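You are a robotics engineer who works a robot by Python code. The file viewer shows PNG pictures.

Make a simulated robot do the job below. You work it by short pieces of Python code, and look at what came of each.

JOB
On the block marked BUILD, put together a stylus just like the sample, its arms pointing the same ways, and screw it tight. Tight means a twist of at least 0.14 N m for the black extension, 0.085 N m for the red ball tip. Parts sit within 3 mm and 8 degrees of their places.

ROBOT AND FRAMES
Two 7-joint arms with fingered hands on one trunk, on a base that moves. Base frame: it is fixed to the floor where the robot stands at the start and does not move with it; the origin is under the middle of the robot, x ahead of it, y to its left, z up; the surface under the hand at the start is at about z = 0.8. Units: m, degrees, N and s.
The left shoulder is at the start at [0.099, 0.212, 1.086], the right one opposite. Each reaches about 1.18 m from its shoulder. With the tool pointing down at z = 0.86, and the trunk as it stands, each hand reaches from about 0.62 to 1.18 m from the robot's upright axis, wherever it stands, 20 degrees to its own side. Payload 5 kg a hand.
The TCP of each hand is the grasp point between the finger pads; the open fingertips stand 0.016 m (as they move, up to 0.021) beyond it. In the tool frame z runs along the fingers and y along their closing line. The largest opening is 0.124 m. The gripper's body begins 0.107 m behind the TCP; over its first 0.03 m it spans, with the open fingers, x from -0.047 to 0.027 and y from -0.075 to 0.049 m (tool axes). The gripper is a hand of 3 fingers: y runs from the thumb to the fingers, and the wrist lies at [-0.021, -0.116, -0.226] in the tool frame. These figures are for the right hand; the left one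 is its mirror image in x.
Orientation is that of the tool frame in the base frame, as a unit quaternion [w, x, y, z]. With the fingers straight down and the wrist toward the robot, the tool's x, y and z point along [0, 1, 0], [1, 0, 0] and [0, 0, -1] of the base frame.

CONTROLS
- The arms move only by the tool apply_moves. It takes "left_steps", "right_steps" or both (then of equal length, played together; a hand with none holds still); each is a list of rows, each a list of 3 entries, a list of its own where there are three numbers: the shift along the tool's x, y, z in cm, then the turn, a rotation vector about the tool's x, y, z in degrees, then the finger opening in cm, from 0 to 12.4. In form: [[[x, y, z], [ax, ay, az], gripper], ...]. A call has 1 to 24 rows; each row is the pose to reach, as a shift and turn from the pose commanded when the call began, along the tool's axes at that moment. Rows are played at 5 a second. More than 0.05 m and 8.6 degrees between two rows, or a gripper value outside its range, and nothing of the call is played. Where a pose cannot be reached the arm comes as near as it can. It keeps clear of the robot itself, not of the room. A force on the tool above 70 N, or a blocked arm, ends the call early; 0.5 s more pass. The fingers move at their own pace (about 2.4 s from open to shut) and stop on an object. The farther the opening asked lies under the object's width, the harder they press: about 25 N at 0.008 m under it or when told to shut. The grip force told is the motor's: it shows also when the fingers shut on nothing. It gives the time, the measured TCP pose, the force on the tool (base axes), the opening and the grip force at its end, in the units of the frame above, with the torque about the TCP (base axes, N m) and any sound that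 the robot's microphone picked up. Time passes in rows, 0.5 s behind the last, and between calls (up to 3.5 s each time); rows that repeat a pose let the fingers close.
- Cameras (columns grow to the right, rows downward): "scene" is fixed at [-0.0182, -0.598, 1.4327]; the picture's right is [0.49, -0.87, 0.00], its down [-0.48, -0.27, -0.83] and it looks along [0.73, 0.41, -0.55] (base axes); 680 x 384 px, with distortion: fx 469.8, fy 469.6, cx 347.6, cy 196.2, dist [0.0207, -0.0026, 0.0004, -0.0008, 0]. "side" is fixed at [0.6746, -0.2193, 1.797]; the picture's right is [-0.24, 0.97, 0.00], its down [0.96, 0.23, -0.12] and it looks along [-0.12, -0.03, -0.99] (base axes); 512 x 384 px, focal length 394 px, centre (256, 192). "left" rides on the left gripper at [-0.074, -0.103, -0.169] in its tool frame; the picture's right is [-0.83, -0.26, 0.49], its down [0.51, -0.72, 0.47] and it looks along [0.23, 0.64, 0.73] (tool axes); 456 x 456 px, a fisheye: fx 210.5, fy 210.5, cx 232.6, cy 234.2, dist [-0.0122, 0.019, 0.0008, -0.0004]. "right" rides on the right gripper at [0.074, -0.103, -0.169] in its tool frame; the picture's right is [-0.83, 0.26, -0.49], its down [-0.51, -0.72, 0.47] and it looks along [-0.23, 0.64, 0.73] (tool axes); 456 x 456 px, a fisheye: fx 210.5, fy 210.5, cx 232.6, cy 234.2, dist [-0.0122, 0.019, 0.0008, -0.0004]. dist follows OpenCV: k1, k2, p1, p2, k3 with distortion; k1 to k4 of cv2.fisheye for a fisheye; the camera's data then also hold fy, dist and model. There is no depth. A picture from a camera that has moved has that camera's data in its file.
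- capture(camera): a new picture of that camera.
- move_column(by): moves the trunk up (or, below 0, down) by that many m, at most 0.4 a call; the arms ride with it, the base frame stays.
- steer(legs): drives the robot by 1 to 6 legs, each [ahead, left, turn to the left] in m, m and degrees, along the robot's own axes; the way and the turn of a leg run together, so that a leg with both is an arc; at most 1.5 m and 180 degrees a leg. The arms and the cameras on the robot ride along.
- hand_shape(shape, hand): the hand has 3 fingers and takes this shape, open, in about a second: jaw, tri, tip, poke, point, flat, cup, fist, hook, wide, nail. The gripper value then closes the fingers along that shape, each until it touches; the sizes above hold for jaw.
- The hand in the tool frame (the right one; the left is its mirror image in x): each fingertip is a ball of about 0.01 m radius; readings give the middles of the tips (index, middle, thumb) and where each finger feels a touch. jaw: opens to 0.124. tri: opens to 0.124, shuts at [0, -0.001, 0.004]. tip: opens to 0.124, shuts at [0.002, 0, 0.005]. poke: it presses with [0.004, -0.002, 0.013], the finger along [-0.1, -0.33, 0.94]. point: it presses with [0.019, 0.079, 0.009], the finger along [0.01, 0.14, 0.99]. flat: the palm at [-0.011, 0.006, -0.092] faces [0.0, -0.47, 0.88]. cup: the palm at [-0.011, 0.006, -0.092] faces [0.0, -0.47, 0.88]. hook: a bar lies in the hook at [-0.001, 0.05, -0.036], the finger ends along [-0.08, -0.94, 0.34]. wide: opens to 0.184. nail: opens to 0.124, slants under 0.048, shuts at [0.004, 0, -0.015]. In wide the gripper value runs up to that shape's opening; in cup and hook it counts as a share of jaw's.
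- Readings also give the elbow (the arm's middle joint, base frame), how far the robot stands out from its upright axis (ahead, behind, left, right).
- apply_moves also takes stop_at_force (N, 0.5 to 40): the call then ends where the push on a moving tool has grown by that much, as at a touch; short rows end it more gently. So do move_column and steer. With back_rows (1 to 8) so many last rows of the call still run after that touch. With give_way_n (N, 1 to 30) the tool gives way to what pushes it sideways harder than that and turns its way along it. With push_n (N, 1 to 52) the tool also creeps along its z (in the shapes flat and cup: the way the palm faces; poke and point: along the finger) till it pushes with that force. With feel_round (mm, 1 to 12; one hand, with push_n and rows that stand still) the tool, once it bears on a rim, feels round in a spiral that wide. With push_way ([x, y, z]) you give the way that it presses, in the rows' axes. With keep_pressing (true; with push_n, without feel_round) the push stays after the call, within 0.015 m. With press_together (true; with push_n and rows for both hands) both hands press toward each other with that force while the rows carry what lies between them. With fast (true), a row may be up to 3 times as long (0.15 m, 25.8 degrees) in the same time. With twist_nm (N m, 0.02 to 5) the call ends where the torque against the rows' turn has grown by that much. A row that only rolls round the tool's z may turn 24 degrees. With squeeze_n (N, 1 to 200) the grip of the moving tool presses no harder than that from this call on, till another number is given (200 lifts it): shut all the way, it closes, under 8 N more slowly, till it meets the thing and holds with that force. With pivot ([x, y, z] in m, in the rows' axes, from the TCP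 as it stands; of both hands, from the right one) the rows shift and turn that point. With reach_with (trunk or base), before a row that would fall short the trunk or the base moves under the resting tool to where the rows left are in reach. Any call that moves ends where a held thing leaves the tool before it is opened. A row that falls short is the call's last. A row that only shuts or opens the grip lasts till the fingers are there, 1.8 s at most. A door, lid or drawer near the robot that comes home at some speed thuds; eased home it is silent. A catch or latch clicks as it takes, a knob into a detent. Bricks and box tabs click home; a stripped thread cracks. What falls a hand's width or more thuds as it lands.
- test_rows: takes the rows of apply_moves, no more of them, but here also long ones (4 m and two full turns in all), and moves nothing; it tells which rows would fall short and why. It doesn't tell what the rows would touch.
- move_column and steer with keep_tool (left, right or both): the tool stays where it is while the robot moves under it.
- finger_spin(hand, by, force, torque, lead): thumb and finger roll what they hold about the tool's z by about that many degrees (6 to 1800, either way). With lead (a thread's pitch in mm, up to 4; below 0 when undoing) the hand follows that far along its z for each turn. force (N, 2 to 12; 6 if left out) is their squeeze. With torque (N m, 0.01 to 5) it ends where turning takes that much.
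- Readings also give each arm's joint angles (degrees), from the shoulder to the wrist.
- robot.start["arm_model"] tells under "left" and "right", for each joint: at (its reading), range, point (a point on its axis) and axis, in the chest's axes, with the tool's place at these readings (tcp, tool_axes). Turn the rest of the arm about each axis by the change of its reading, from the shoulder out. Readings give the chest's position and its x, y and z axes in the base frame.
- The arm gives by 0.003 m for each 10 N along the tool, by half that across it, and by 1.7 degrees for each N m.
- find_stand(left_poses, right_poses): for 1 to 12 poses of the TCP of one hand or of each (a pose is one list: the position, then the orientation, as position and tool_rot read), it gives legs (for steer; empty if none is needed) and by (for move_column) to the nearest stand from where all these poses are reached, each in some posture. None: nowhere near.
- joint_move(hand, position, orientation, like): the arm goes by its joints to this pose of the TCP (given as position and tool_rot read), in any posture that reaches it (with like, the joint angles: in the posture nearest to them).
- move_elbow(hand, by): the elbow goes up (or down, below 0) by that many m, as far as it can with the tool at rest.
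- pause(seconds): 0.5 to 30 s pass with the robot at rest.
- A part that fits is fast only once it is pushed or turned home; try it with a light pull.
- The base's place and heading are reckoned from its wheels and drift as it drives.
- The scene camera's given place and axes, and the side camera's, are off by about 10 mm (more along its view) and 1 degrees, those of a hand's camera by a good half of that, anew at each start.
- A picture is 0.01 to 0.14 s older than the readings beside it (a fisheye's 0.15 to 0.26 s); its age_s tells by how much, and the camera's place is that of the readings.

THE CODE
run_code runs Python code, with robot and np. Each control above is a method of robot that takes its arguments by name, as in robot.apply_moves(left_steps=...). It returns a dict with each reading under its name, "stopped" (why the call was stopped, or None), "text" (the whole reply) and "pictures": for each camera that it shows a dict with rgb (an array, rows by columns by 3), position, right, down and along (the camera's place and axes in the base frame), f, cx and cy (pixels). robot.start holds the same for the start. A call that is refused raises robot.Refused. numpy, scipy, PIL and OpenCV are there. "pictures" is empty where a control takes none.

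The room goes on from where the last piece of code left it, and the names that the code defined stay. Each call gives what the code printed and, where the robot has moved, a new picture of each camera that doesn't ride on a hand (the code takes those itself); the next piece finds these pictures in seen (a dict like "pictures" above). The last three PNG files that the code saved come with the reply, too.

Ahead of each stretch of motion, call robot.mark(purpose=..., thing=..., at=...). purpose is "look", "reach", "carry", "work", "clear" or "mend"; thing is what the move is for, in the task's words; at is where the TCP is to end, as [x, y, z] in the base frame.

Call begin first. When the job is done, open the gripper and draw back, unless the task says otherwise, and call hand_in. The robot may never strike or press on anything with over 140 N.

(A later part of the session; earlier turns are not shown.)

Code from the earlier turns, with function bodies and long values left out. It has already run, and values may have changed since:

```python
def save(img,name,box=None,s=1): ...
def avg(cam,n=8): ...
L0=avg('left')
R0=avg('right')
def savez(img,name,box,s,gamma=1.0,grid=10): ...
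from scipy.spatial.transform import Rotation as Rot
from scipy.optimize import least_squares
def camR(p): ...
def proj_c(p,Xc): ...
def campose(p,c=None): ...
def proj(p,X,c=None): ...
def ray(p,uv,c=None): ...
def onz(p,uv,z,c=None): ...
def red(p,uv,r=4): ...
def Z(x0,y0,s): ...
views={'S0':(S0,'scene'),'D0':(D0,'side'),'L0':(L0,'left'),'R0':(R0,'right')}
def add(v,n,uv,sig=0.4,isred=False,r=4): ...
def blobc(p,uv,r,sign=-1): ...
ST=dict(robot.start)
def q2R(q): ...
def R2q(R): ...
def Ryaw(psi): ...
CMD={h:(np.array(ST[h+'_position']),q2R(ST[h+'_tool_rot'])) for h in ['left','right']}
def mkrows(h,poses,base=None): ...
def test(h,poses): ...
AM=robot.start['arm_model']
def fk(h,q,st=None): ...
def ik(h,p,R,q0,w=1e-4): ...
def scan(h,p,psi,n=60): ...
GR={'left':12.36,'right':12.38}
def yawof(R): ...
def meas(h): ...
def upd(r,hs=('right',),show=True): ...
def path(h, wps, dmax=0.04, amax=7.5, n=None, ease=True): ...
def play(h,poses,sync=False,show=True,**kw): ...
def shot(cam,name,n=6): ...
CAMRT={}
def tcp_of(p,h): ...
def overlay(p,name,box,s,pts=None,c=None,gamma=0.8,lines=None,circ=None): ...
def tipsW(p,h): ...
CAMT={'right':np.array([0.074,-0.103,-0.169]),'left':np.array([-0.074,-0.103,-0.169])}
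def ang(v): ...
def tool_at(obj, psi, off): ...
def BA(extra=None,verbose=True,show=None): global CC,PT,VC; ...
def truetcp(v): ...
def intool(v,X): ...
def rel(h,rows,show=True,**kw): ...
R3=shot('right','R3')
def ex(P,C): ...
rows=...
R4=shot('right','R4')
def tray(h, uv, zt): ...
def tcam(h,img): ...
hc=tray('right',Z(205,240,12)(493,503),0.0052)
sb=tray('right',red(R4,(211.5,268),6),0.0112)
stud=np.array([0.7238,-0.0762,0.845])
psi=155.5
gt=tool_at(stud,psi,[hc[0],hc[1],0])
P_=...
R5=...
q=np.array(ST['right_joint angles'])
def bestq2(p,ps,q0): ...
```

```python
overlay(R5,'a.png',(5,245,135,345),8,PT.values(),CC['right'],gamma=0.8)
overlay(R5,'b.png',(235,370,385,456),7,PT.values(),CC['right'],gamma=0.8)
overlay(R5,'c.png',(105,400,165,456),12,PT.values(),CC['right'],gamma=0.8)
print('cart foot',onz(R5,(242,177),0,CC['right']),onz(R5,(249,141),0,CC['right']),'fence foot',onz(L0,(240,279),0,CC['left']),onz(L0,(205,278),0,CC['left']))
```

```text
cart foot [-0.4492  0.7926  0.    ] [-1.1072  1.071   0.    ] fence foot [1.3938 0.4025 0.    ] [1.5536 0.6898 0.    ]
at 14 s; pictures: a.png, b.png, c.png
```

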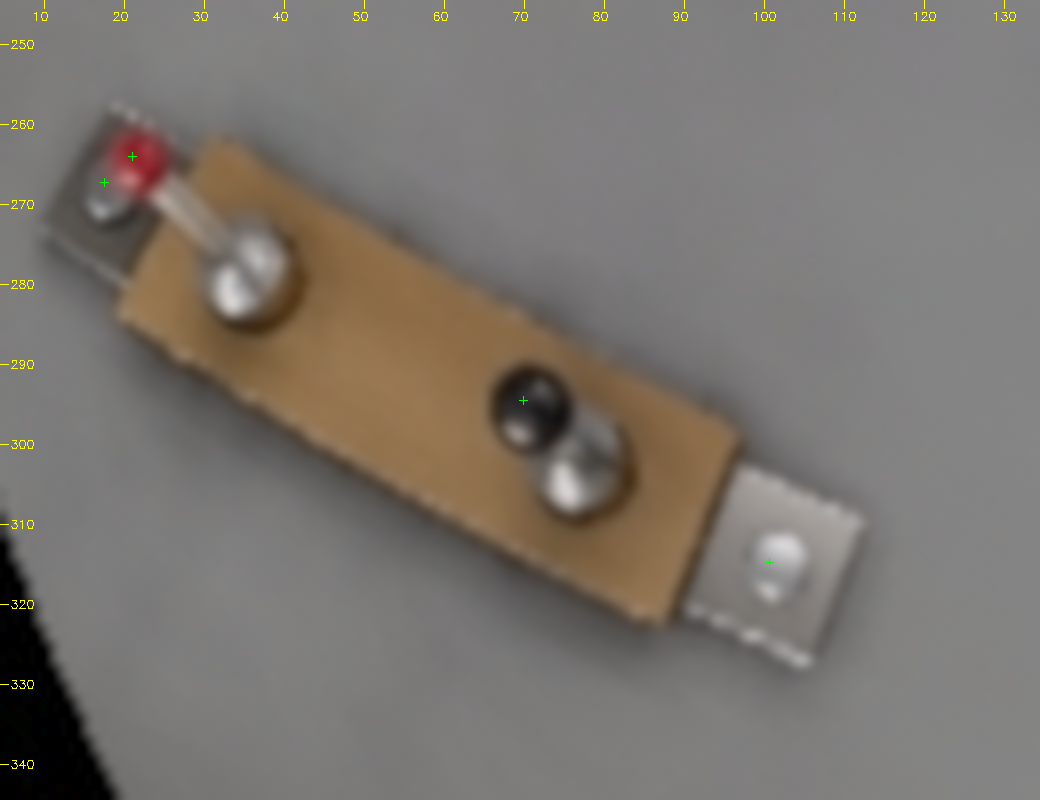

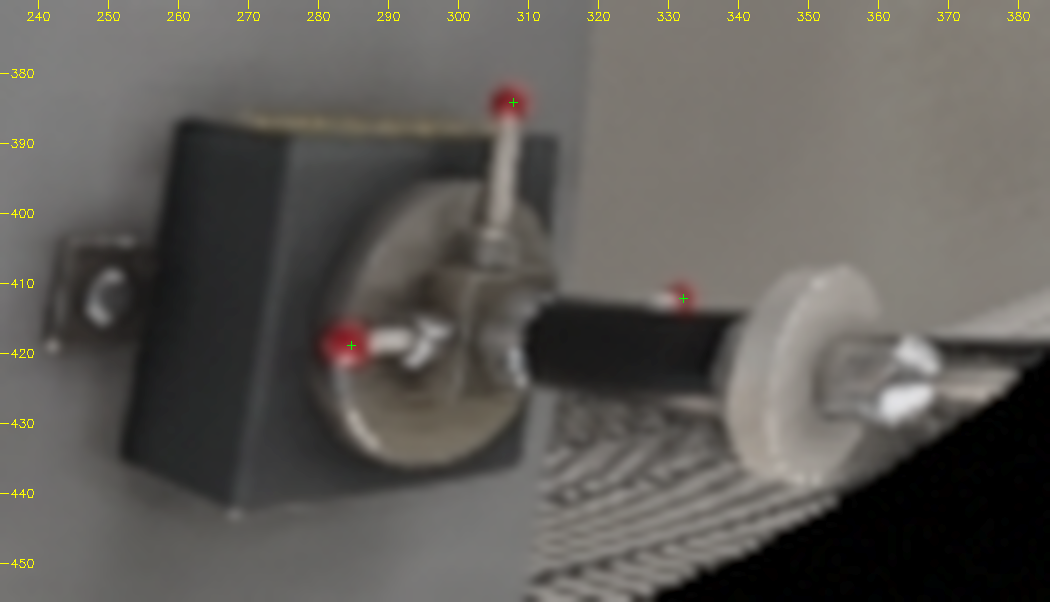

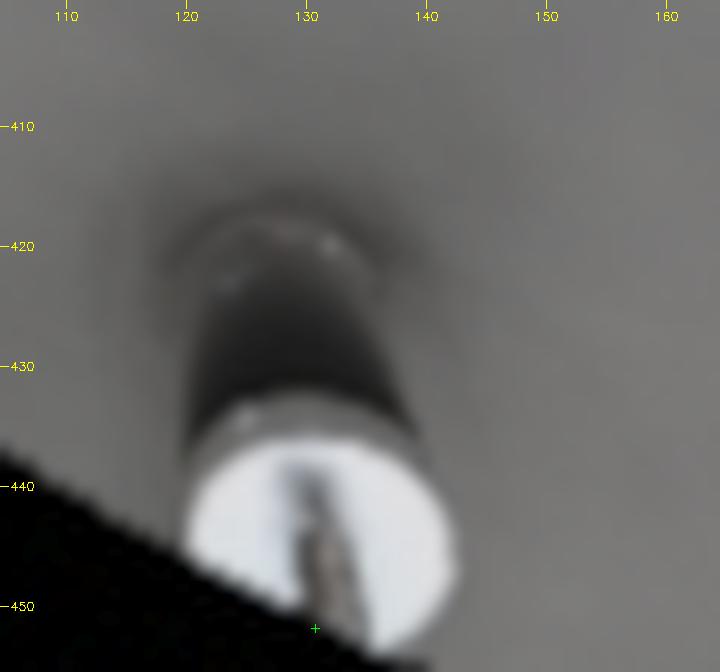

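```python
z=Z(5,245,8)
add('R5','tipball',z(137,161),0.4,True,6); add('R5','blk',z(532,408),0.3); add('R5','rk2',z(778,566),0.4)
z=Z(235,370,7)
add('R5','sa_m',z(508,102),0.3,True,5); add('R5','sa_s',z(346,343),0.3,True,6); add('R5','sa_l',z(680,298),0.6)
z=Z(170,230,8)
for n,XY in dict(b_lug=(50,490),b_right=(117,720),b_back=(598,853),b_near=(252,253),b_nearb=(172,340)).items(): add('R5',n,z(*XY),0.6)
BA(ex)
robot.mark(purpose='carry',thing='star with three arms',at=[float(gt[0]),float(gt[1]),0.862])
r=robot.steer(legs=[[0.01,0.08,0]],keep_tool='right'); upd(r,('right','left')); print(ST['robot x, y, heading'])
CMD['right']=meas('right');CMD['left']=meas('left')
r=test('right',[([gt[0],gt[1],0.89],Ryaw(155.5),0),([gt[0],gt[1],0.86],Ryaw(158),0)])
```

```text
scene [ 0.1684 -4.9967  6.121 ] [ 0.5407 -0.9085 -0.1014] sd [4.  3.1 3.1]
side [  5.9414   5.8192 -10.4035] [0.6872 0.1684 0.2478] sd [5.2 5.5 3.3]
left [ 6.942 -1.594 -0.057] [ 0.0667  0.1756 -0.0981] sd [2.3 2.3 2.1]
right [-4.4625  0.0824  8.5598] [-0.2891 -0.4816 -0.2111] sd [0.9 0.8 1.2]
  L0 [ 0.33 -0.1  -0.  ] [ 0.01  0.03 -0.02]
  R0 [ 0.2   0.17 -0.34] [-0.01  0.   -0.08]
  R1 [-0.47  0.02 -0.2 ] [-0.31  0.02 -0.06]
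  R2 [ 1.04 -0.03  0.99] [ 0.17  0.05 -0.03]
  R3 [-1.51  0.11  0.6 ] [-0.   -0.23  0.09]
  R5 [ 0.29 -0.67 -0.53] [0.12 0.03 0.03]
b_back [ 0.7749 -0.0559  0.837 ] [1.2 1.3 1. ]
b_left [ 0.7041 -0.0244  0.837 ] [1.2 1.3 1. ]
b_lug [ 0.7018 -0.1232  0.8043] [1.1 1.1 1.2]
b_near [ 0.6719 -0.0952  0.8369] [1.  1.  0.9]
b_nearb [ 0.6725 -0.0953  0.8009] [1.1 1.  0.8]
b_plate [ 0.724  -0.0756  0.8452] [1.3 1.3 1.6]
b_right [ 0.7422 -0.1276  0.8369] [1.1 1.  1. ]
blk [ 0.7164 -0.2485  0.8457] [1.  0.9 1.2]
disc [ 0.5467 -0.5378  0.8067] [1.5 1.2 1.4]
ext_top [ 0.8629 -0.2106  0.8704] [1.6 1.3 1.4]
rk1 [ 0.6785 -0.3333  0.8042] [1.3 1.1 1.1]
rk2 [ 0.7301 -0.2198  0.8042] [1.  1.  1.1]
sa_l [0.9359 0.0529 0.8558] [1.8 1.8 1.2]
sa_m [0.8665 0.0137 0.8561] [1.5 1.6 1.1]
sa_s [ 0.895  -0.0378  0.856 ] [1.5 1.5 1.2]
sa_top [ 0.9101 -0.0061  0.9839] [1.6 1.6 1.2]
st_h [ 0.573  -0.2388  0.8135] [1.  0.8 1.3]
st_l [ 0.591  -0.2998  0.807 ] [0.9 0.8 0.9]
st_m [ 0.6176 -0.2255  0.8072] [0.9 0.8 0.9]
st_s [ 0.5619 -0.2058  0.807 ] [0.8 0.8 0.8]
tipball [ 0.6915 -0.3035  0.8553] [1.  0.9 1. ]
resid D0 tipball [ 0.8273 -0.0568]
resid R0 tipball [ 0.9897 -0.3877]
resid R3 st_s [ 0.215  -0.6685]
t 16.8 stopped: None
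right p [ 0.7149 -0.0867  0.905 ] cmd [ 0.7157 -0.0855  0.9049] yaw 148.82 z [-0.0035 -0.002  -1.    ] F [-0.7, 0.3, -1.1] M [0.02, 0.01, -0.01] w 0.0202 grip 11.8
  tips [[0.0078, 0.0187, 0.005], [-0.0159, 0.0201, 0.006], [0.0001, -0.0209, 0.0032]] q [-50.4, 139.1, 89.8, 86.6, 129.1, -99.8, -99.0] elbow [0.4942, -0.4198, 1.1109]
left p [0.7839 0.093  1.1302] cmd [0.7735 0.0144 1.1307] yaw -0.08 z [ 0.0014  0.0014 -1.    ] F [0.9, -0.4, 0.1] M [0.02, 0.01, 0.02] w 0.1236 grip 0.0
  tips [[-0.0087, 0.0711, 0.0039], [0.0161, 0.0707, 0.0042], [-0.0002, -0.0722, 0.0023]] q [120.8, 20.9, -48.1, 100.3, 51.7, -115.0, 55.6] elbow [0.5642, 0.4356, 1.0714]
{'right_touch': [[0.0067, 0.0127, 0.0049], [-0.015, 0.014, 0.0065], [0.0004, -0.0142, 0.0039]]}
[0.0104, 0.0789, -0.2]
every row is in reach
right fingertips at the last pose, as now bent (base frame): [[0.701, -0.08, 0.855], [0.709, -0.057, 0.855], [0.741, -0.088, 0.857]]
at 17 s; pictures: scene, side
```

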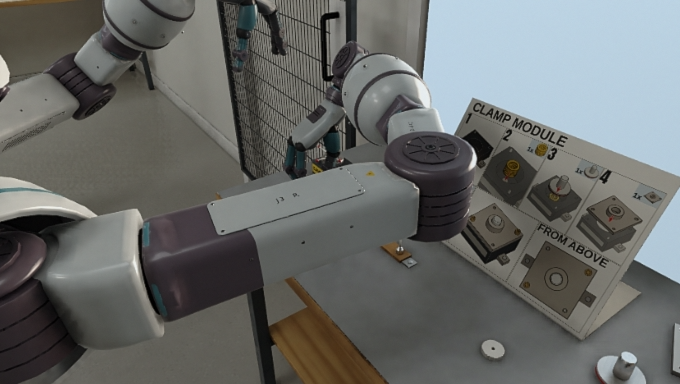

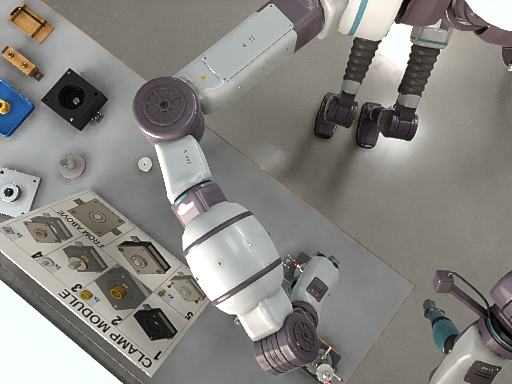

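```python
def tri(lst):
    A=np.zeros((3,3));B=np.zeros(3)
    for v,uv in lst:
        t,d=ray(views[v][0],uv,VC[v]); M=np.eye(3)-np.outer(d,d);A+=M;B+=M@t
    return np.linalg.solve(A,B)
print('studtop',tri([('S0',(314.8,190.2)),('R1',(187.8,147.3)),('R3',(233.5,109.5)),('D0',(306.6,276.5))]))
bc=np.mean([PT[k] for k in['b_near','b_left','b_right','b_back']],0); print(bc)
hc=tray('right',Z(170,230,8)(611,414),0.0052); sb=tray('right',red(R5,(212,267.3),6),0.0112); print(hc,sb,np.linalg.norm((sb-hc)[:2]),ang(sb-hc))
stud=np.array([0.7235,-0.0758,0.845]); psi=154.5
gt=tool_at(stud,psi,[hc[0],hc[1],0]); print(gt)
r=play('right',path('right',[([gt[0],gt[1],0.893],psi,0)],n=3))
R6=shot('right','R6',10); print(tcp_of(R6,'right')[0])
overlay(R6,'a.png',(170,230,290,350),8,PT.values(),CC['right'],gamma=0.7)
overlay(R6,'b.png',(0,228,456,456),2,PT.values(),CC['right'])
```

```text
studtop [ 0.725  -0.076   0.8681]
[ 0.7233 -0.0758  0.8369]
[-0.0049  0.0004  0.0052] [ 0.0307 -0.0004  0.0112] 0.03557539729065833 -1.3399534143306457
[ 0.7218 -0.0804  0.845 ]
t 18.7 stopped: None
right p [ 0.7216 -0.0791  0.8933] cmd [ 0.7218 -0.0804  0.893 ] yaw 154.27 z [-0.0045 -0.0004 -1.    ] F [-0.3, -0.3, -0.1] M [0.02, 0.03, -0.01] w 0.0202 grip 11.8
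  tips [[0.0078, 0.0187, 0.005], [-0.0159, 0.0201, 0.006], [0.0001, -0.0209, 0.0032]] q [-47.6, 141.5, 83.7, 84.8, 130.7, -99.6, -105.8] elbow [0.5035, -0.4067, 1.1312]
{'right_touch': [[0.0068, 0.0126, 0.0051], [-0.014, 0.0138, 0.0061], [0.0002, -0.0139, 0.0039]], "right joints allow a turn about the tool's z of": [240.0, -30.0]}
[ 0.7218 -0.0779  0.8944]
at 19 s; pictures: scene, side, a.png, b.png
```

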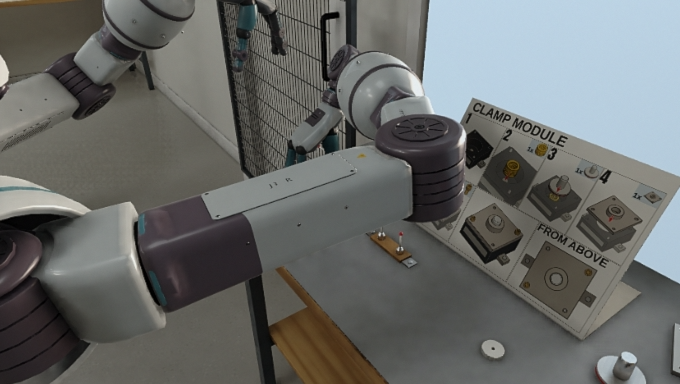

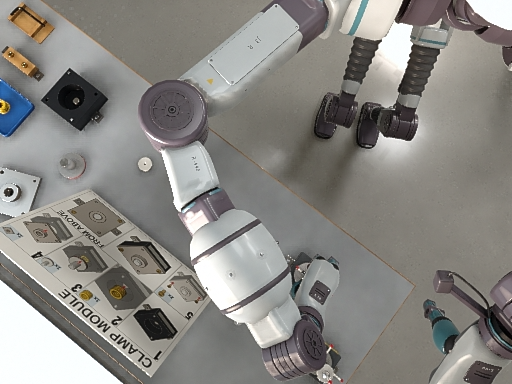

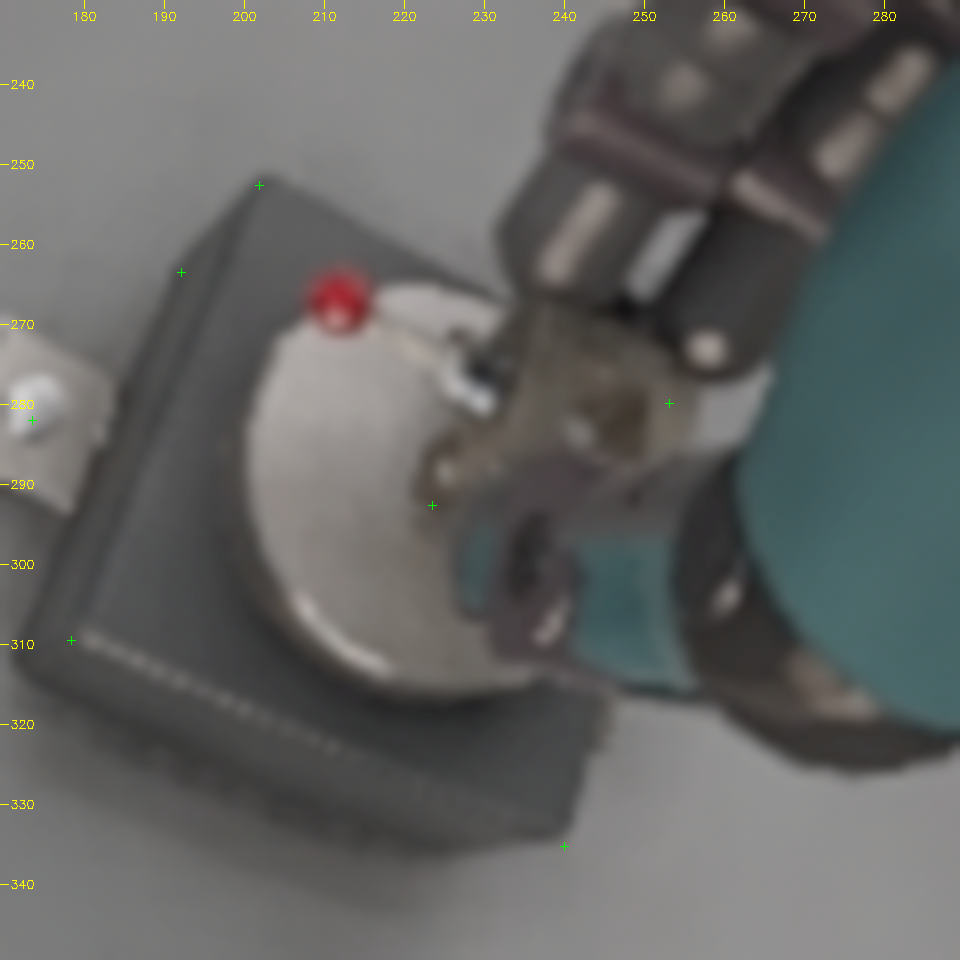

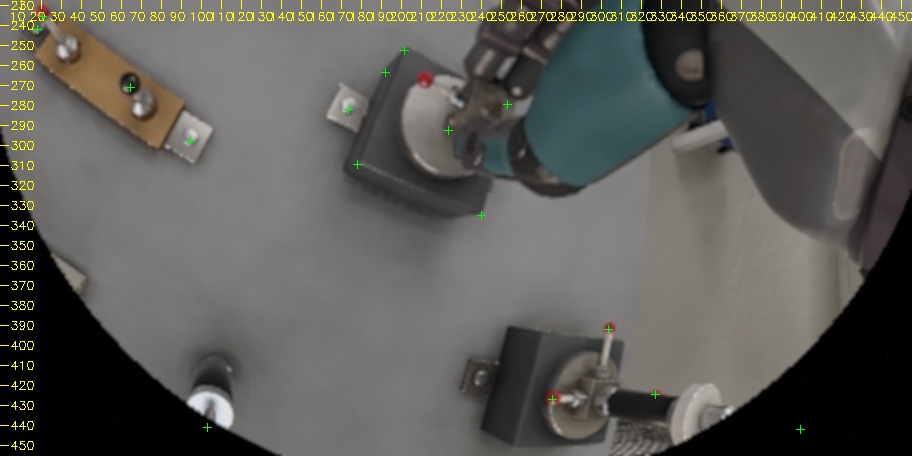

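```python
from scipy.ndimage import map_coordinates, gaussian_filter
def edgepts(p,X,c,sign=0,rng_=2.5,minmag=2.0,img=None):
    # X: ordered 3D curve samples; returns measured edge pixels along normals. sign>0: brighter to the left normal
    g=gaussian_filter((p['rgb'] if img is None else img).astype(float).mean(2),0.4)
    u=proj(p,X,c); t=np.gradient(u,axis=0); t/=np.linalg.norm(t,axis=1)[:,None]; n=np.c_[-t[:,1],t[:,0]]
    s=np.arange(-rng_,rng_+.01,0.1); out=[]
    for i in range(len(u)):
        q=u[i]+s[:,None]*n[i]; v=sum(map_coordinates(g,[q[:,1]+k*t[i,1],q[:,0]+k*t[i,0]],order=3,prefilter=True) for k in(0,))
        d=np.gradient(v,s); dd=np.abs(d) if sign==0 else sign*d; j=np.argmax(dd)
        if 0<j<len(s)-1 and dd[j]>minmag: out.append((i,u[i]+s[j]*n[i],n[i],dd[j],s[j]))
    return out
def circle(cn,r,a0=0,a1=360,n=60):
    th=np.radians(np.linspace(a0,a1,n)); return np.array(cn)+r*np.c_[np.cos(th),np.sin(th),0*th]
z=Z(170,230,8)
for n,XY in dict(b_right=(82,632),b_back=(569,836),b_near=(266,172),b_nearb=(186,259)).items(): add('R6',n,z(*XY),0.6)
add('R6','sa_m',(304,391.5),0.3,True,5); add('R6','sa_s',(276,427),0.3,True,6)
add('R6','blk',(64.6,269),0.8);add('R6','rk2',(95.3,296),0.8)
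savez(R6['rgb'],'b.png',(10,225,115,315),9,0.8)
savez(R6['rgb'],'c.png',(205,255,270,300),15,0.6)
BA(ex,show='b_')
c6=VC['R6']
overlay(R6,'a.png',(170,230,290,350),8,PT.values(),c6,gamma=0.7,lines=[circle([0.7235,-0.0758,0.845],0.031),[[0.7235,-0.0758,0.845],[0.7235,-0.0758,0.868]]])
```

```text
scene [ 0.1727 -4.5933  5.8141] [ 0.5644 -0.9236 -0.1455] sd [3.9 3.  3.1]
side [  5.7172   5.0997 -10.5645] [0.6593 0.1838 0.2025] sd [5.2 5.4 3.3]
left [ 6.8917 -1.2711 -0.4885] [ 0.0657  0.1514 -0.128 ] sd [2.3 2.3 2.1]
right [-4.6658  0.4435  8.5031] [-0.2388 -0.4683 -0.2559] sd [0.9 0.8 1.1]
  L0 [ 0.33 -0.08 -0.03] [ 0.01  0.03 -0.03]
  R0 [ 0.24  0.14 -0.4 ] [ 0.   -0.   -0.06]
  R1 [-0.47  0.   -0.34] [-0.3   0.02 -0.05]
  R2 [ 1.05 -0.06  0.89] [ 0.17  0.06 -0.02]
  R3 [-1.48  0.05  0.52] [-0.   -0.22  0.09]
  R5 [ 0.41 -1.22 -0.64] [0.14 0.06 0.04]
  R6 [-0.5   0.92  0.45] [-0.07 -0.08 -0.06]
b_back [ 0.7745 -0.0559  0.8371] [1.  1.1 1. ]
b_left [ 0.7037 -0.0243  0.8371] [1.1 1.1 1. ]
b_lug [ 0.7015 -0.1231  0.8045] [1.  1.  1.1]
b_near [ 0.6714 -0.0952  0.837 ] [0.9 0.8 0.9]
b_nearb [ 0.672  -0.0953  0.8011] [0.9 0.8 0.8]
b_plate [ 0.7236 -0.0755  0.8453] [1.2 1.2 1.6]
b_right [ 0.7421 -0.1272  0.837 ] [0.9 0.9 0.9]
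resid D0 tipball [ 0.8332 -0.0627]
resid R0 tipball [ 0.9962 -0.3897]
resid R3 st_s [ 0.2165 -0.6703]
at 19 s; pictures: b.png, c.png, a.png
```

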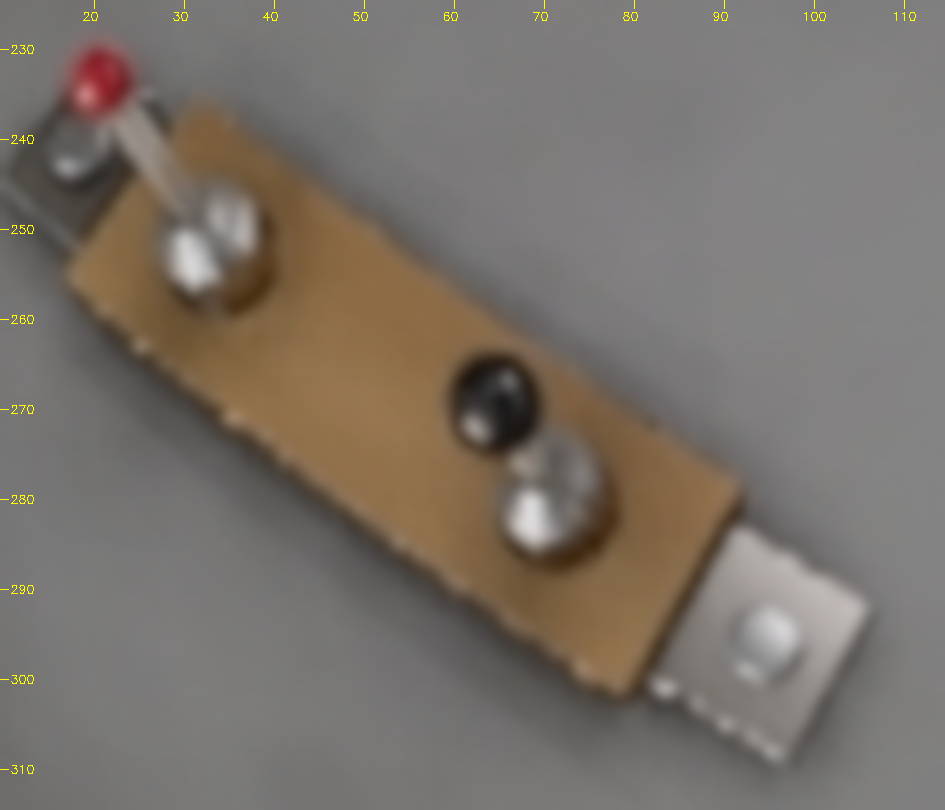

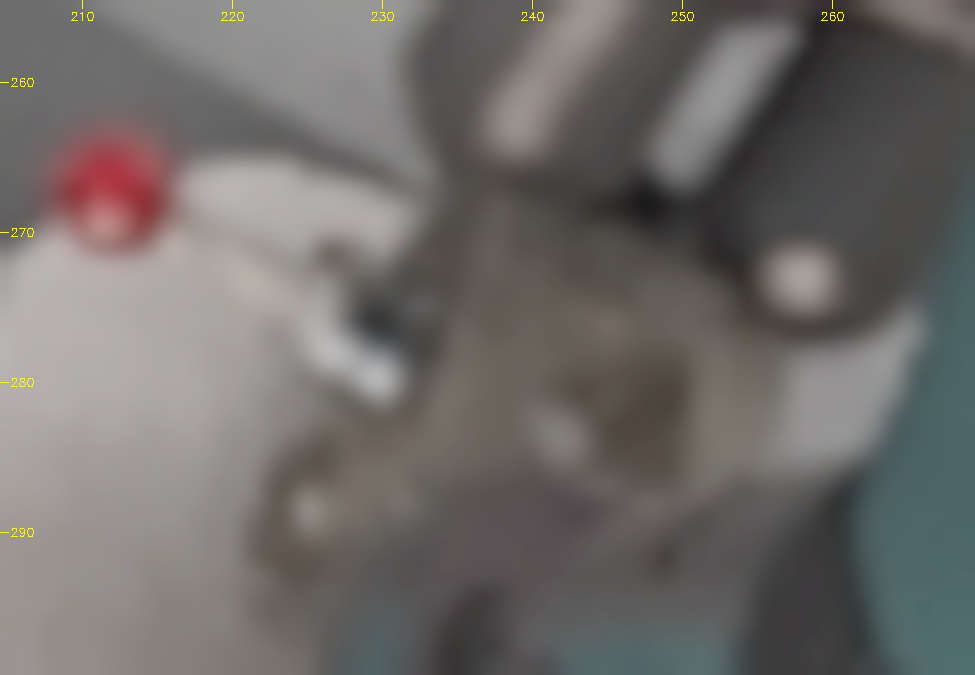

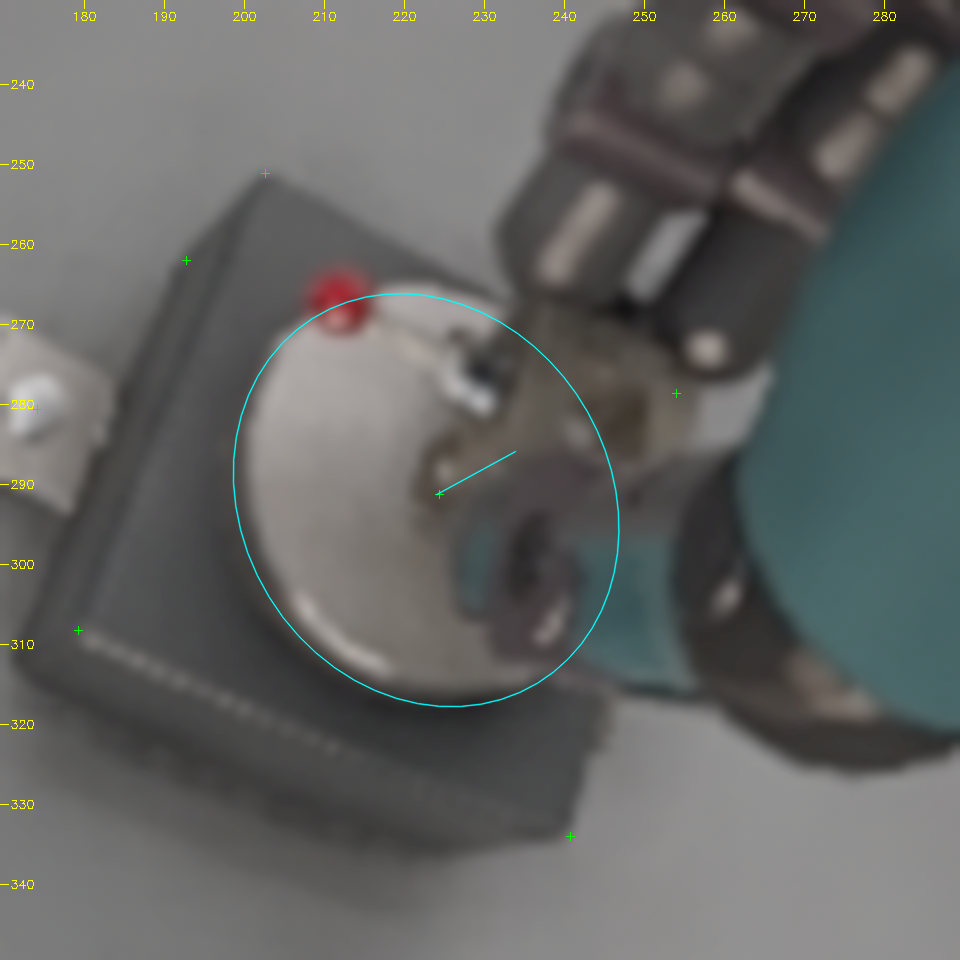

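```python
def fitcurves(items,x0,prior=None,iters=3,rng_=2.5,verbose=True):
    # items: list of (p,c,curvefn(x)->Nx3,sign)
    x=np.array(x0,float)
    for it in range(iters):
        E=[edgepts(p,fn(x),c,sg,rng_ if it==0 else 1.5) for p,c,fn,sg in items]
        def res(x):
            r=[]
            for (p,c,fn,sg),e in zip(items,E):
                if not e: continue
                u=proj(p,fn(x),c); r+=[(u[i]-q)@n/0.3 for i,q,n,m,s in e]
            if prior: r+=list(prior(x))
            return np.array(r)
        s=least_squares(res,x,x_scale=0.001,loss='soft_l1'); x=s.x
    if verbose: print('n',[len(e) for e in E],'rms',np.sqrt(np.mean(s.fun**2))*0.3,'x',x,'sd',np.sqrt(np.diag(np.linalg.pinv(s.jac.T@s.jac))))
    return x
def angs(p,c,cn,r,pixs):
    return [round(ang(onz(p,u,cn[2],c)-cn)) for u in pixs]
cn=np.array([0.7229,-0.0757,0.847])
print(angs(R6,VC['R6'],cn,.03,[(231,267),(218,265),(205,272),(201,295),(207,305),(220,315),(234,315)]))
print(angs(R5,VC['R5'],cn,.03,[(215,275),(204,290),(208,311),(222,321),(240,318)]))
for v,box,nm in [('R1',(160,135,210,180),'b.png'),('L0',(315,295,362,342),'c.png')]:
    overlay(views[v][0],nm,box,14,[cn],VC[v],lines=[circle(cn,0.03),circle(cn-[0,0,.01],0.03)])
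overlay(R6,'a.png',(190,250,260,325),12,[cn],c6,gamma=0.7,lines=[circle(cn,0.03),circle(cn-[0,0,.01],0.03)])
```

```text
[158, -170, -132, -78, -54, -18, 15]
[-164, -113, -62, -22, 27]
at 19 s; pictures: b.png, c.png, a.png
```

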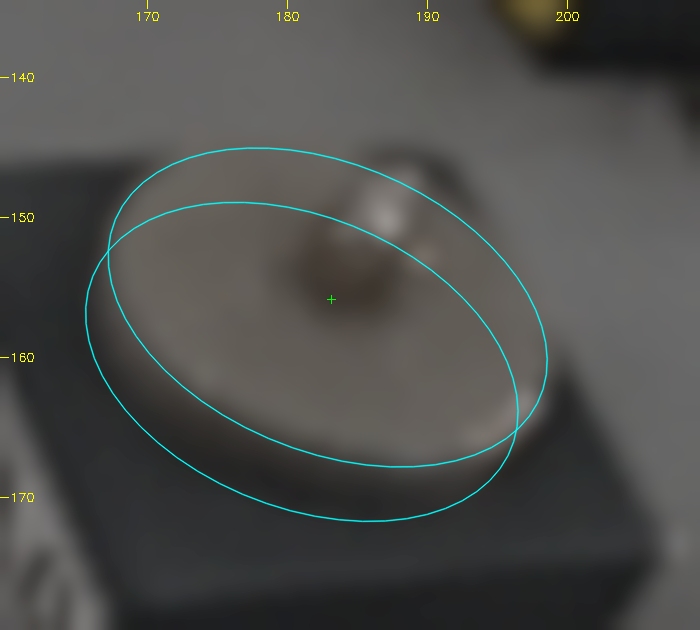

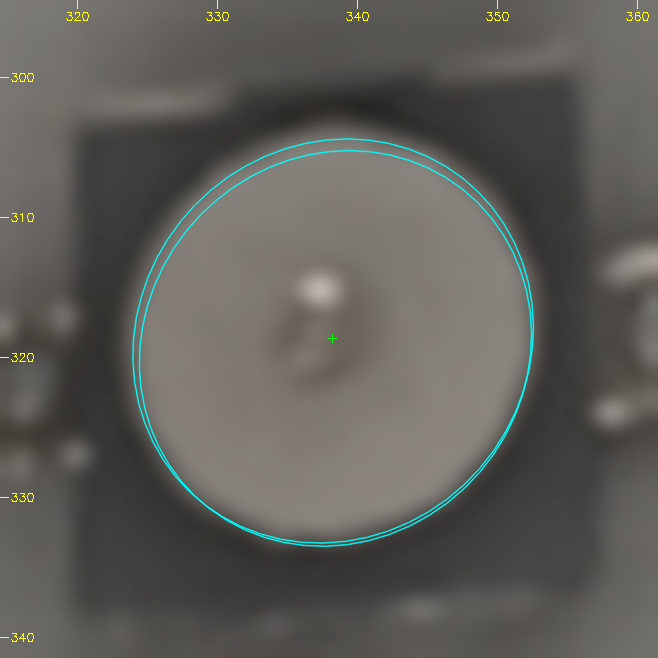

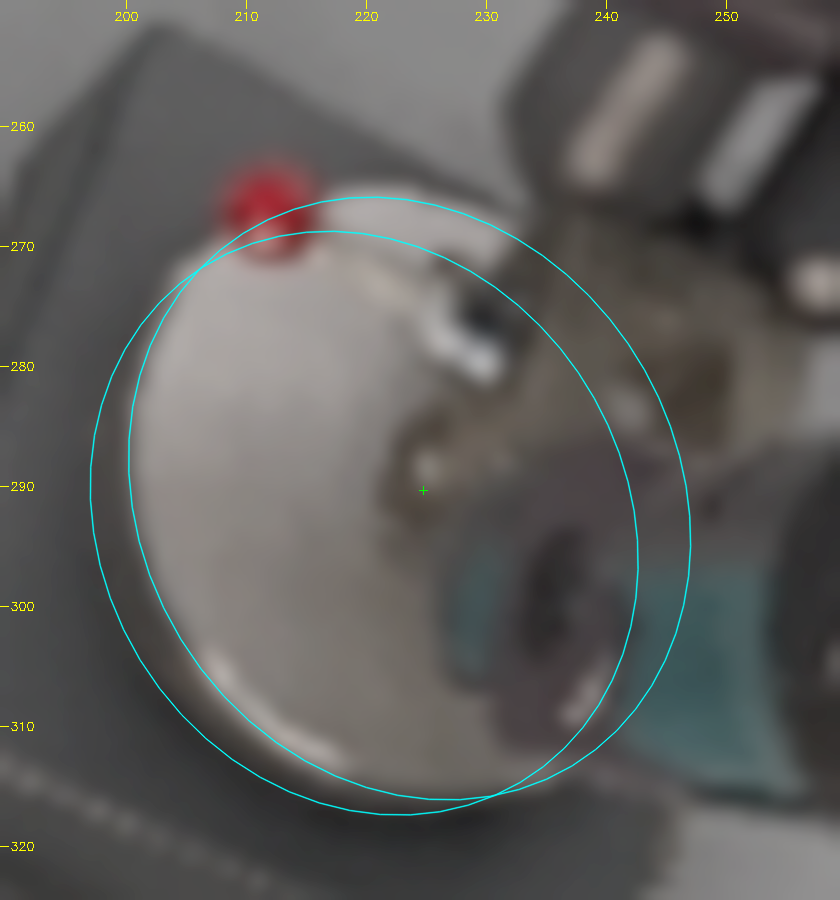

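```python
it=[(R6,c6,lambda x,a=a,b=b:circle([x[0],x[1],0.846],x[2],a,b,int(abs(b-a)/4)+2),0) for a,b in [(160,188),(-128,-62),(-12,15)]]
x=fitcurves(it,[0.7229,-0.0757,0.030],prior=lambda x:[(x[2]-.03)/.0002])
t6,Rt6=truetcp('R6'); print(t6,yawof(Rt6),Rt6[:,2])
for zz in [0.846,0.856,0.868]: print(intool('R6',[x[0],x[1],zz]))
print('ball R4,R5,R6',red(R4,(211.5,268),6),red(R5,(212,267.3),6),red(R6,(212,267.3),6))
print('hub z in tool at grasp',intool('R3',PT['st_h']), 'tcp z R4',tcp_of(R4,'right')[0])
T4=tcam('right',R4['rgb']);T5=tcam('right',R5['rgb'])
def sq(cx,cy,zz,a,th,side):
    c_,s_=np.cos(th),np.sin(th); Q=np.array([[1,1],[-1,1],[-1,-1],[1,-1],[1,1]])*a/2; Q=Q@np.array([[c_,s_],[-s_,c_]])+[cx,cy]
    if side is None: return np.c_[Q,np.full(5,zz)]
    t=np.linspace(0.2,0.8,7)[:,None]; return np.c_[Q[side]*(1-t)+Q[side+1]*t,np.full(7,zz)]
for T,nm in [(T4,'a.png'),(T5,'b.png')]:
    L=[sq(-0.0048,0.0001,0.0052,a,np.radians(-1.5),None) for a in (0.010,0.025)]+[sq(-0.0048,0.0001,0.0172,0.025,np.radians(-1.5),None)]
    overlay(T,nm,(205,255,270,300),15,[],CC['right'],gamma=0.6,lines=L,circ=[(np.array([-0.0048+0.035,0.0001-0.0009,0.0112]),0.004)])
```

```text
n [9, 18, 8] rms 0.19802249541894063 x [ 0.7222 -0.0745  0.0304] sd [0.0001 0.0001 0.0001]
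[ 0.7225 -0.0781  0.8932] 154.21768681336147 [-0.0014  0.0012 -1.    ]
[-0.0031  0.0018  0.0472]
[-0.0031  0.0018  0.0372]
[-0.0031  0.0018  0.0252]
ball R4,R5,R6 [212.1982 267.8385] [212.1455 267.2706] [212.0443 267.006 ]
hub z in tool at grasp [-0.0069  0.0006  0.0031] tcp z R4 [ 0.5701 -0.2366  0.818 ]
at 19 s; pictures: a.png, b.png
```

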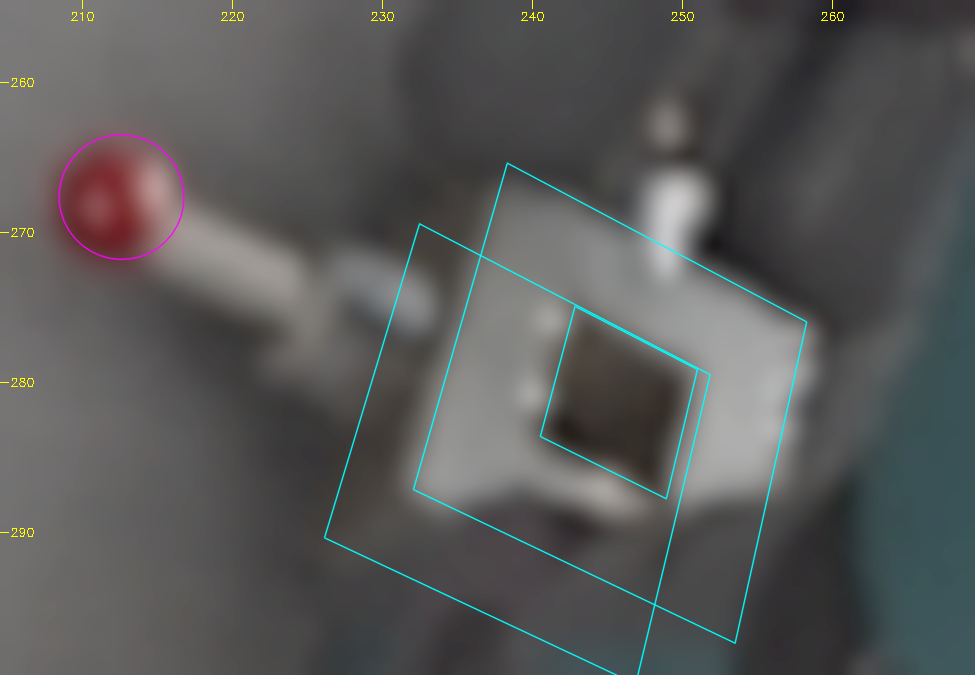

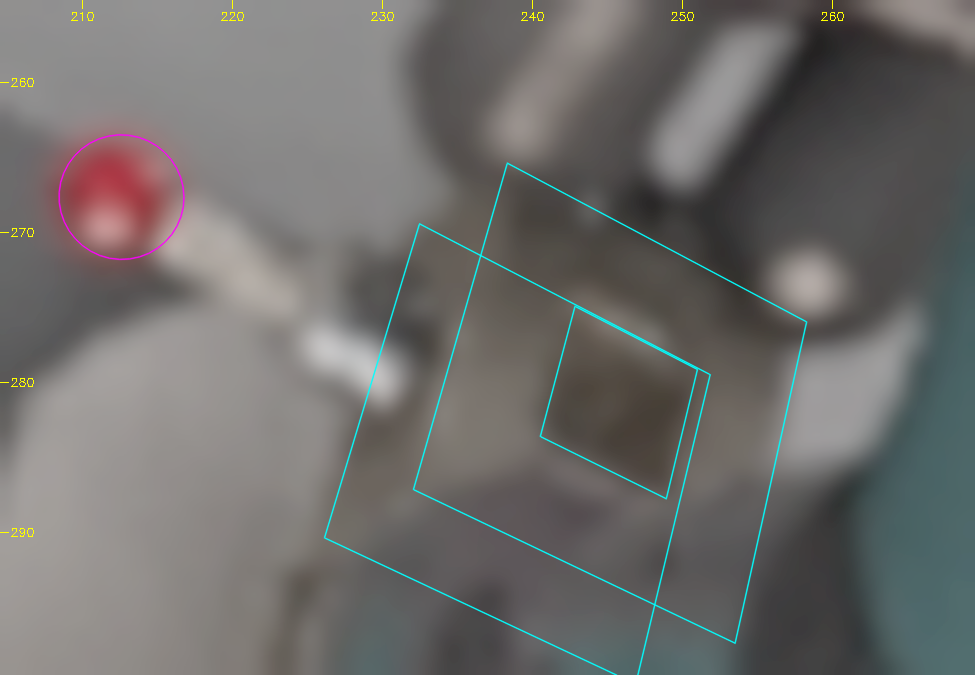

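```python
rows=[[[0.16*min(1,i),0.15*min(1,i),z_],[0,0,0],0] for i,z_ in enumerate([0.3,0.7,1.1,1.5,1.8,2.0,2.2,2.5,2.8,3.0,3.2,3.4],1)]
r=rel('right',rows,stop_at_force=3)
R7=shot('right','R7',10); print(tcp_of(R7,'right')[0])
overlay(R7,'a.png',(170,230,290,350),8,PT.values(),CC['right'],gamma=0.7)
```

```text
t 21.2 stopped: stopped in row 10 (right hand): the force on the tool changed by as much as was asked; the commanded pose now lies on the row's line, as far along as the tool got
right p [ 0.7199 -0.0797  0.8684] cmd [ 0.7199 -0.0797  0.8684] yaw 154.27 z [-0.0045 -0.0004 -1.    ] F [0.7, 0.4, 0.2] M [0.03, -0.03, 0.02] w 0.0202 grip 11.9
  tips [[0.0094, 0.0189, 0.0051], [-0.0159, 0.0201, 0.006], [0.0, -0.0225, 0.0039]] q [-48.9, 141.2, 82.6, 85.3, 129.7, -97.8, -106.8] elbow [0.5028, -0.4049, 1.1232]
{'right_touch': [[0.0083, 0.0112, 0.0052], [-0.0145, 0.014, 0.0059], [0.0007, -0.015, 0.004]], "right joints allow a turn about the tool's z of": [240.0, -30.0], 'stopped in row 10 (right hand)': "the force on the tool changed by as much as was asked; the commanded pose now lies on the row's line, as far along as the tool got"}
[ 0.7202 -0.0793  0.8686]
at 21 s; pictures: scene, side, a.png
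```

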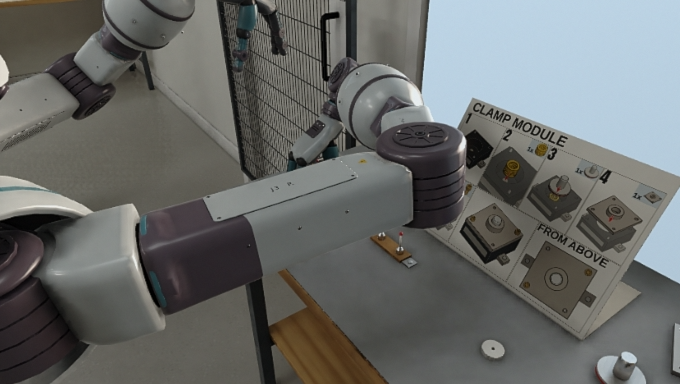

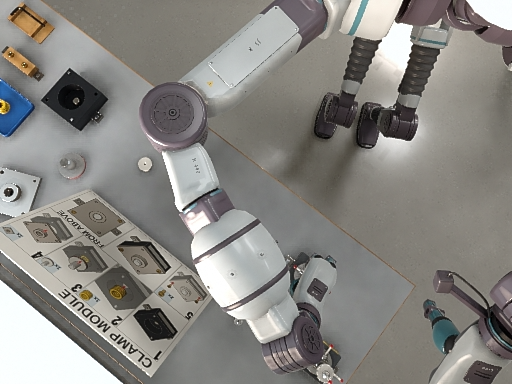

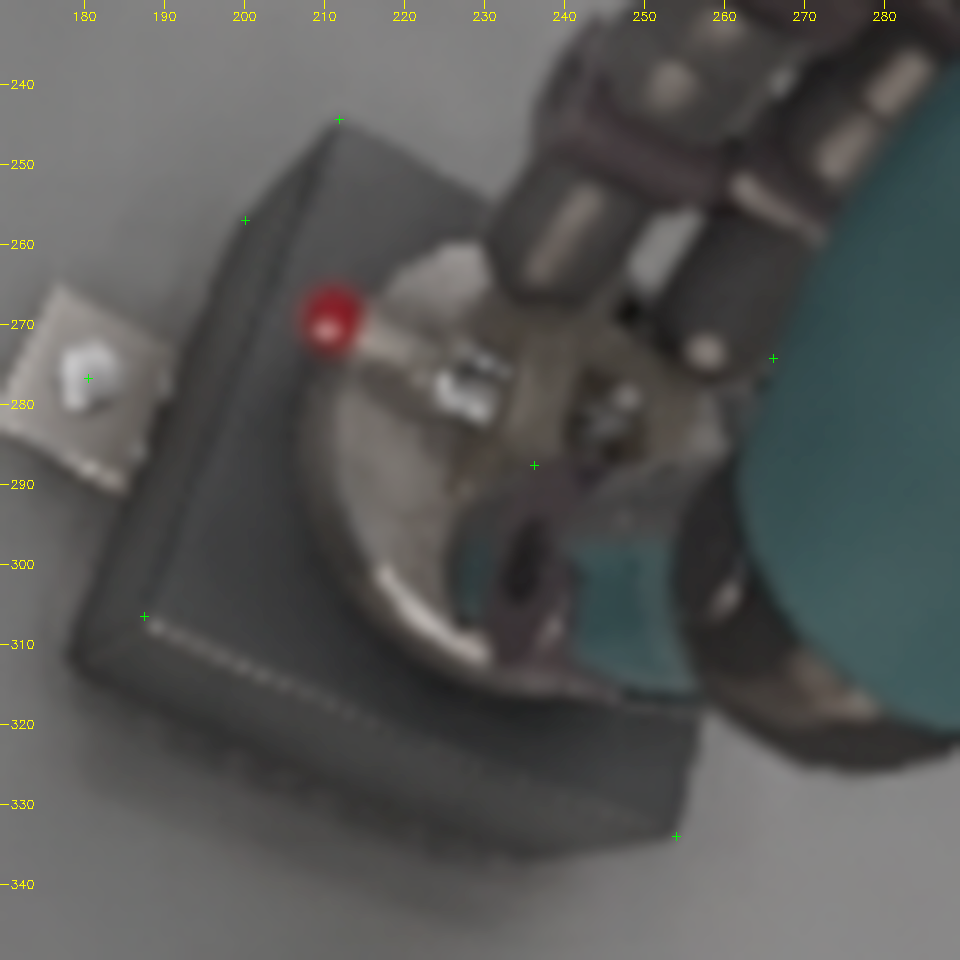

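```python
z=Z(170,230,8)
for n,XY in dict(b_right=(147,621),b_back=(678,835),b_near=(339,119)).items(): add('R7',n,z(*XY),0.6)
for n in ['sa_m','sa_s']: add('R7',n,proj(R7,PT[n],CC['right'])[0],0.3,True,6)
u=proj(R7,PT['blk'],CC['right'])[0]; add('R7','blk',blobc(R7,u,8),0.6)
BA(ex,verbose=False); c7=VC['R7']
t7,Rt7=truetcp('R7'); print(t7,yawof(Rt7),Rt7[:,2])
print(angs(R7,c7,cn,.03,[(229,260),(218,265),(211.5,280),(215,297),(232,313)]))
x7=fitcurves([(R7,c7,lambda x,a=a,b=b:circle([x[0],x[1],0.846],x[2],a,b,int(abs(b-a)/4)+2),0) for a,b in [(-172,-148),(-105,-70)]],[0.7224,-0.075,0.030],prior=lambda x:[(x[2]-.0303)/.0001])
print(intool('R7',[x7[0],x7[1],0.846]),intool('R7',[0.7226,-0.0753,0.846]))
b7=red(R7,(211,269.5),6); print(b7,tray('right',b7,0.0112))
cc=np.array([0.7224,-0.075,0.846])
L=[sq(cc[0],cc[1],zz,0.009,np.radians(155.5),None) for zz in (0.846,0.856)]+[[cc,cc+[0,0,0.022]]]
overlay(R7,'a.png',(205,255,270,300),15,[],c7,gamma=0.6,lines=L)
L=[sq(-0.0048,0.0001,0.0052,a,np.radians(-1.5),None) for a in (0.010,0.025)]+[sq(-0.0048,0.0001,0.0172,0.025,np.radians(-1.5),None)]
overlay(tcam('right',R7['rgb']),'b.png',(205,255,270,300),15,[],CC['right'],gamma=0.6,lines=L,circ=[(np.array([-0.0048+0.035,0.0001-0.0009,0.0112]),0.004)])
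L=[sq(cc[0],cc[1],zz,0.009,np.radians(155.5),None) for zz in (0.846,0.856)]+[[cc,cc+[0,0,0.022]]]
overlay(R3,'c.png',(210,100,250,135),22,[],VC['R3'],gamma=0.7,lines=L)
```

```text
resid D0 tipball [ 0.8366 -0.0652]
resid R0 tipball [ 0.9948 -0.3903]
resid R3 st_s [ 0.2174 -0.6738]
[ 0.7201 -0.0793  0.8684] 154.19162661019269 [-0.003   0.0013 -1.    ]
[-169, -139, -102, -67, -20]
n [7, 10] rms 0.27222039471715187 x [ 0.7222 -0.0742  0.0303] sd [0.0002 0.0002 0.0001]
[-0.0055  0.0003  0.0224] [-0.0047 -0.0006  0.0224]
[211.3604 269.3503] [ 0.0307 -0.0031  0.0112]
at 21 s; pictures: a.png, b.png, c.png
```

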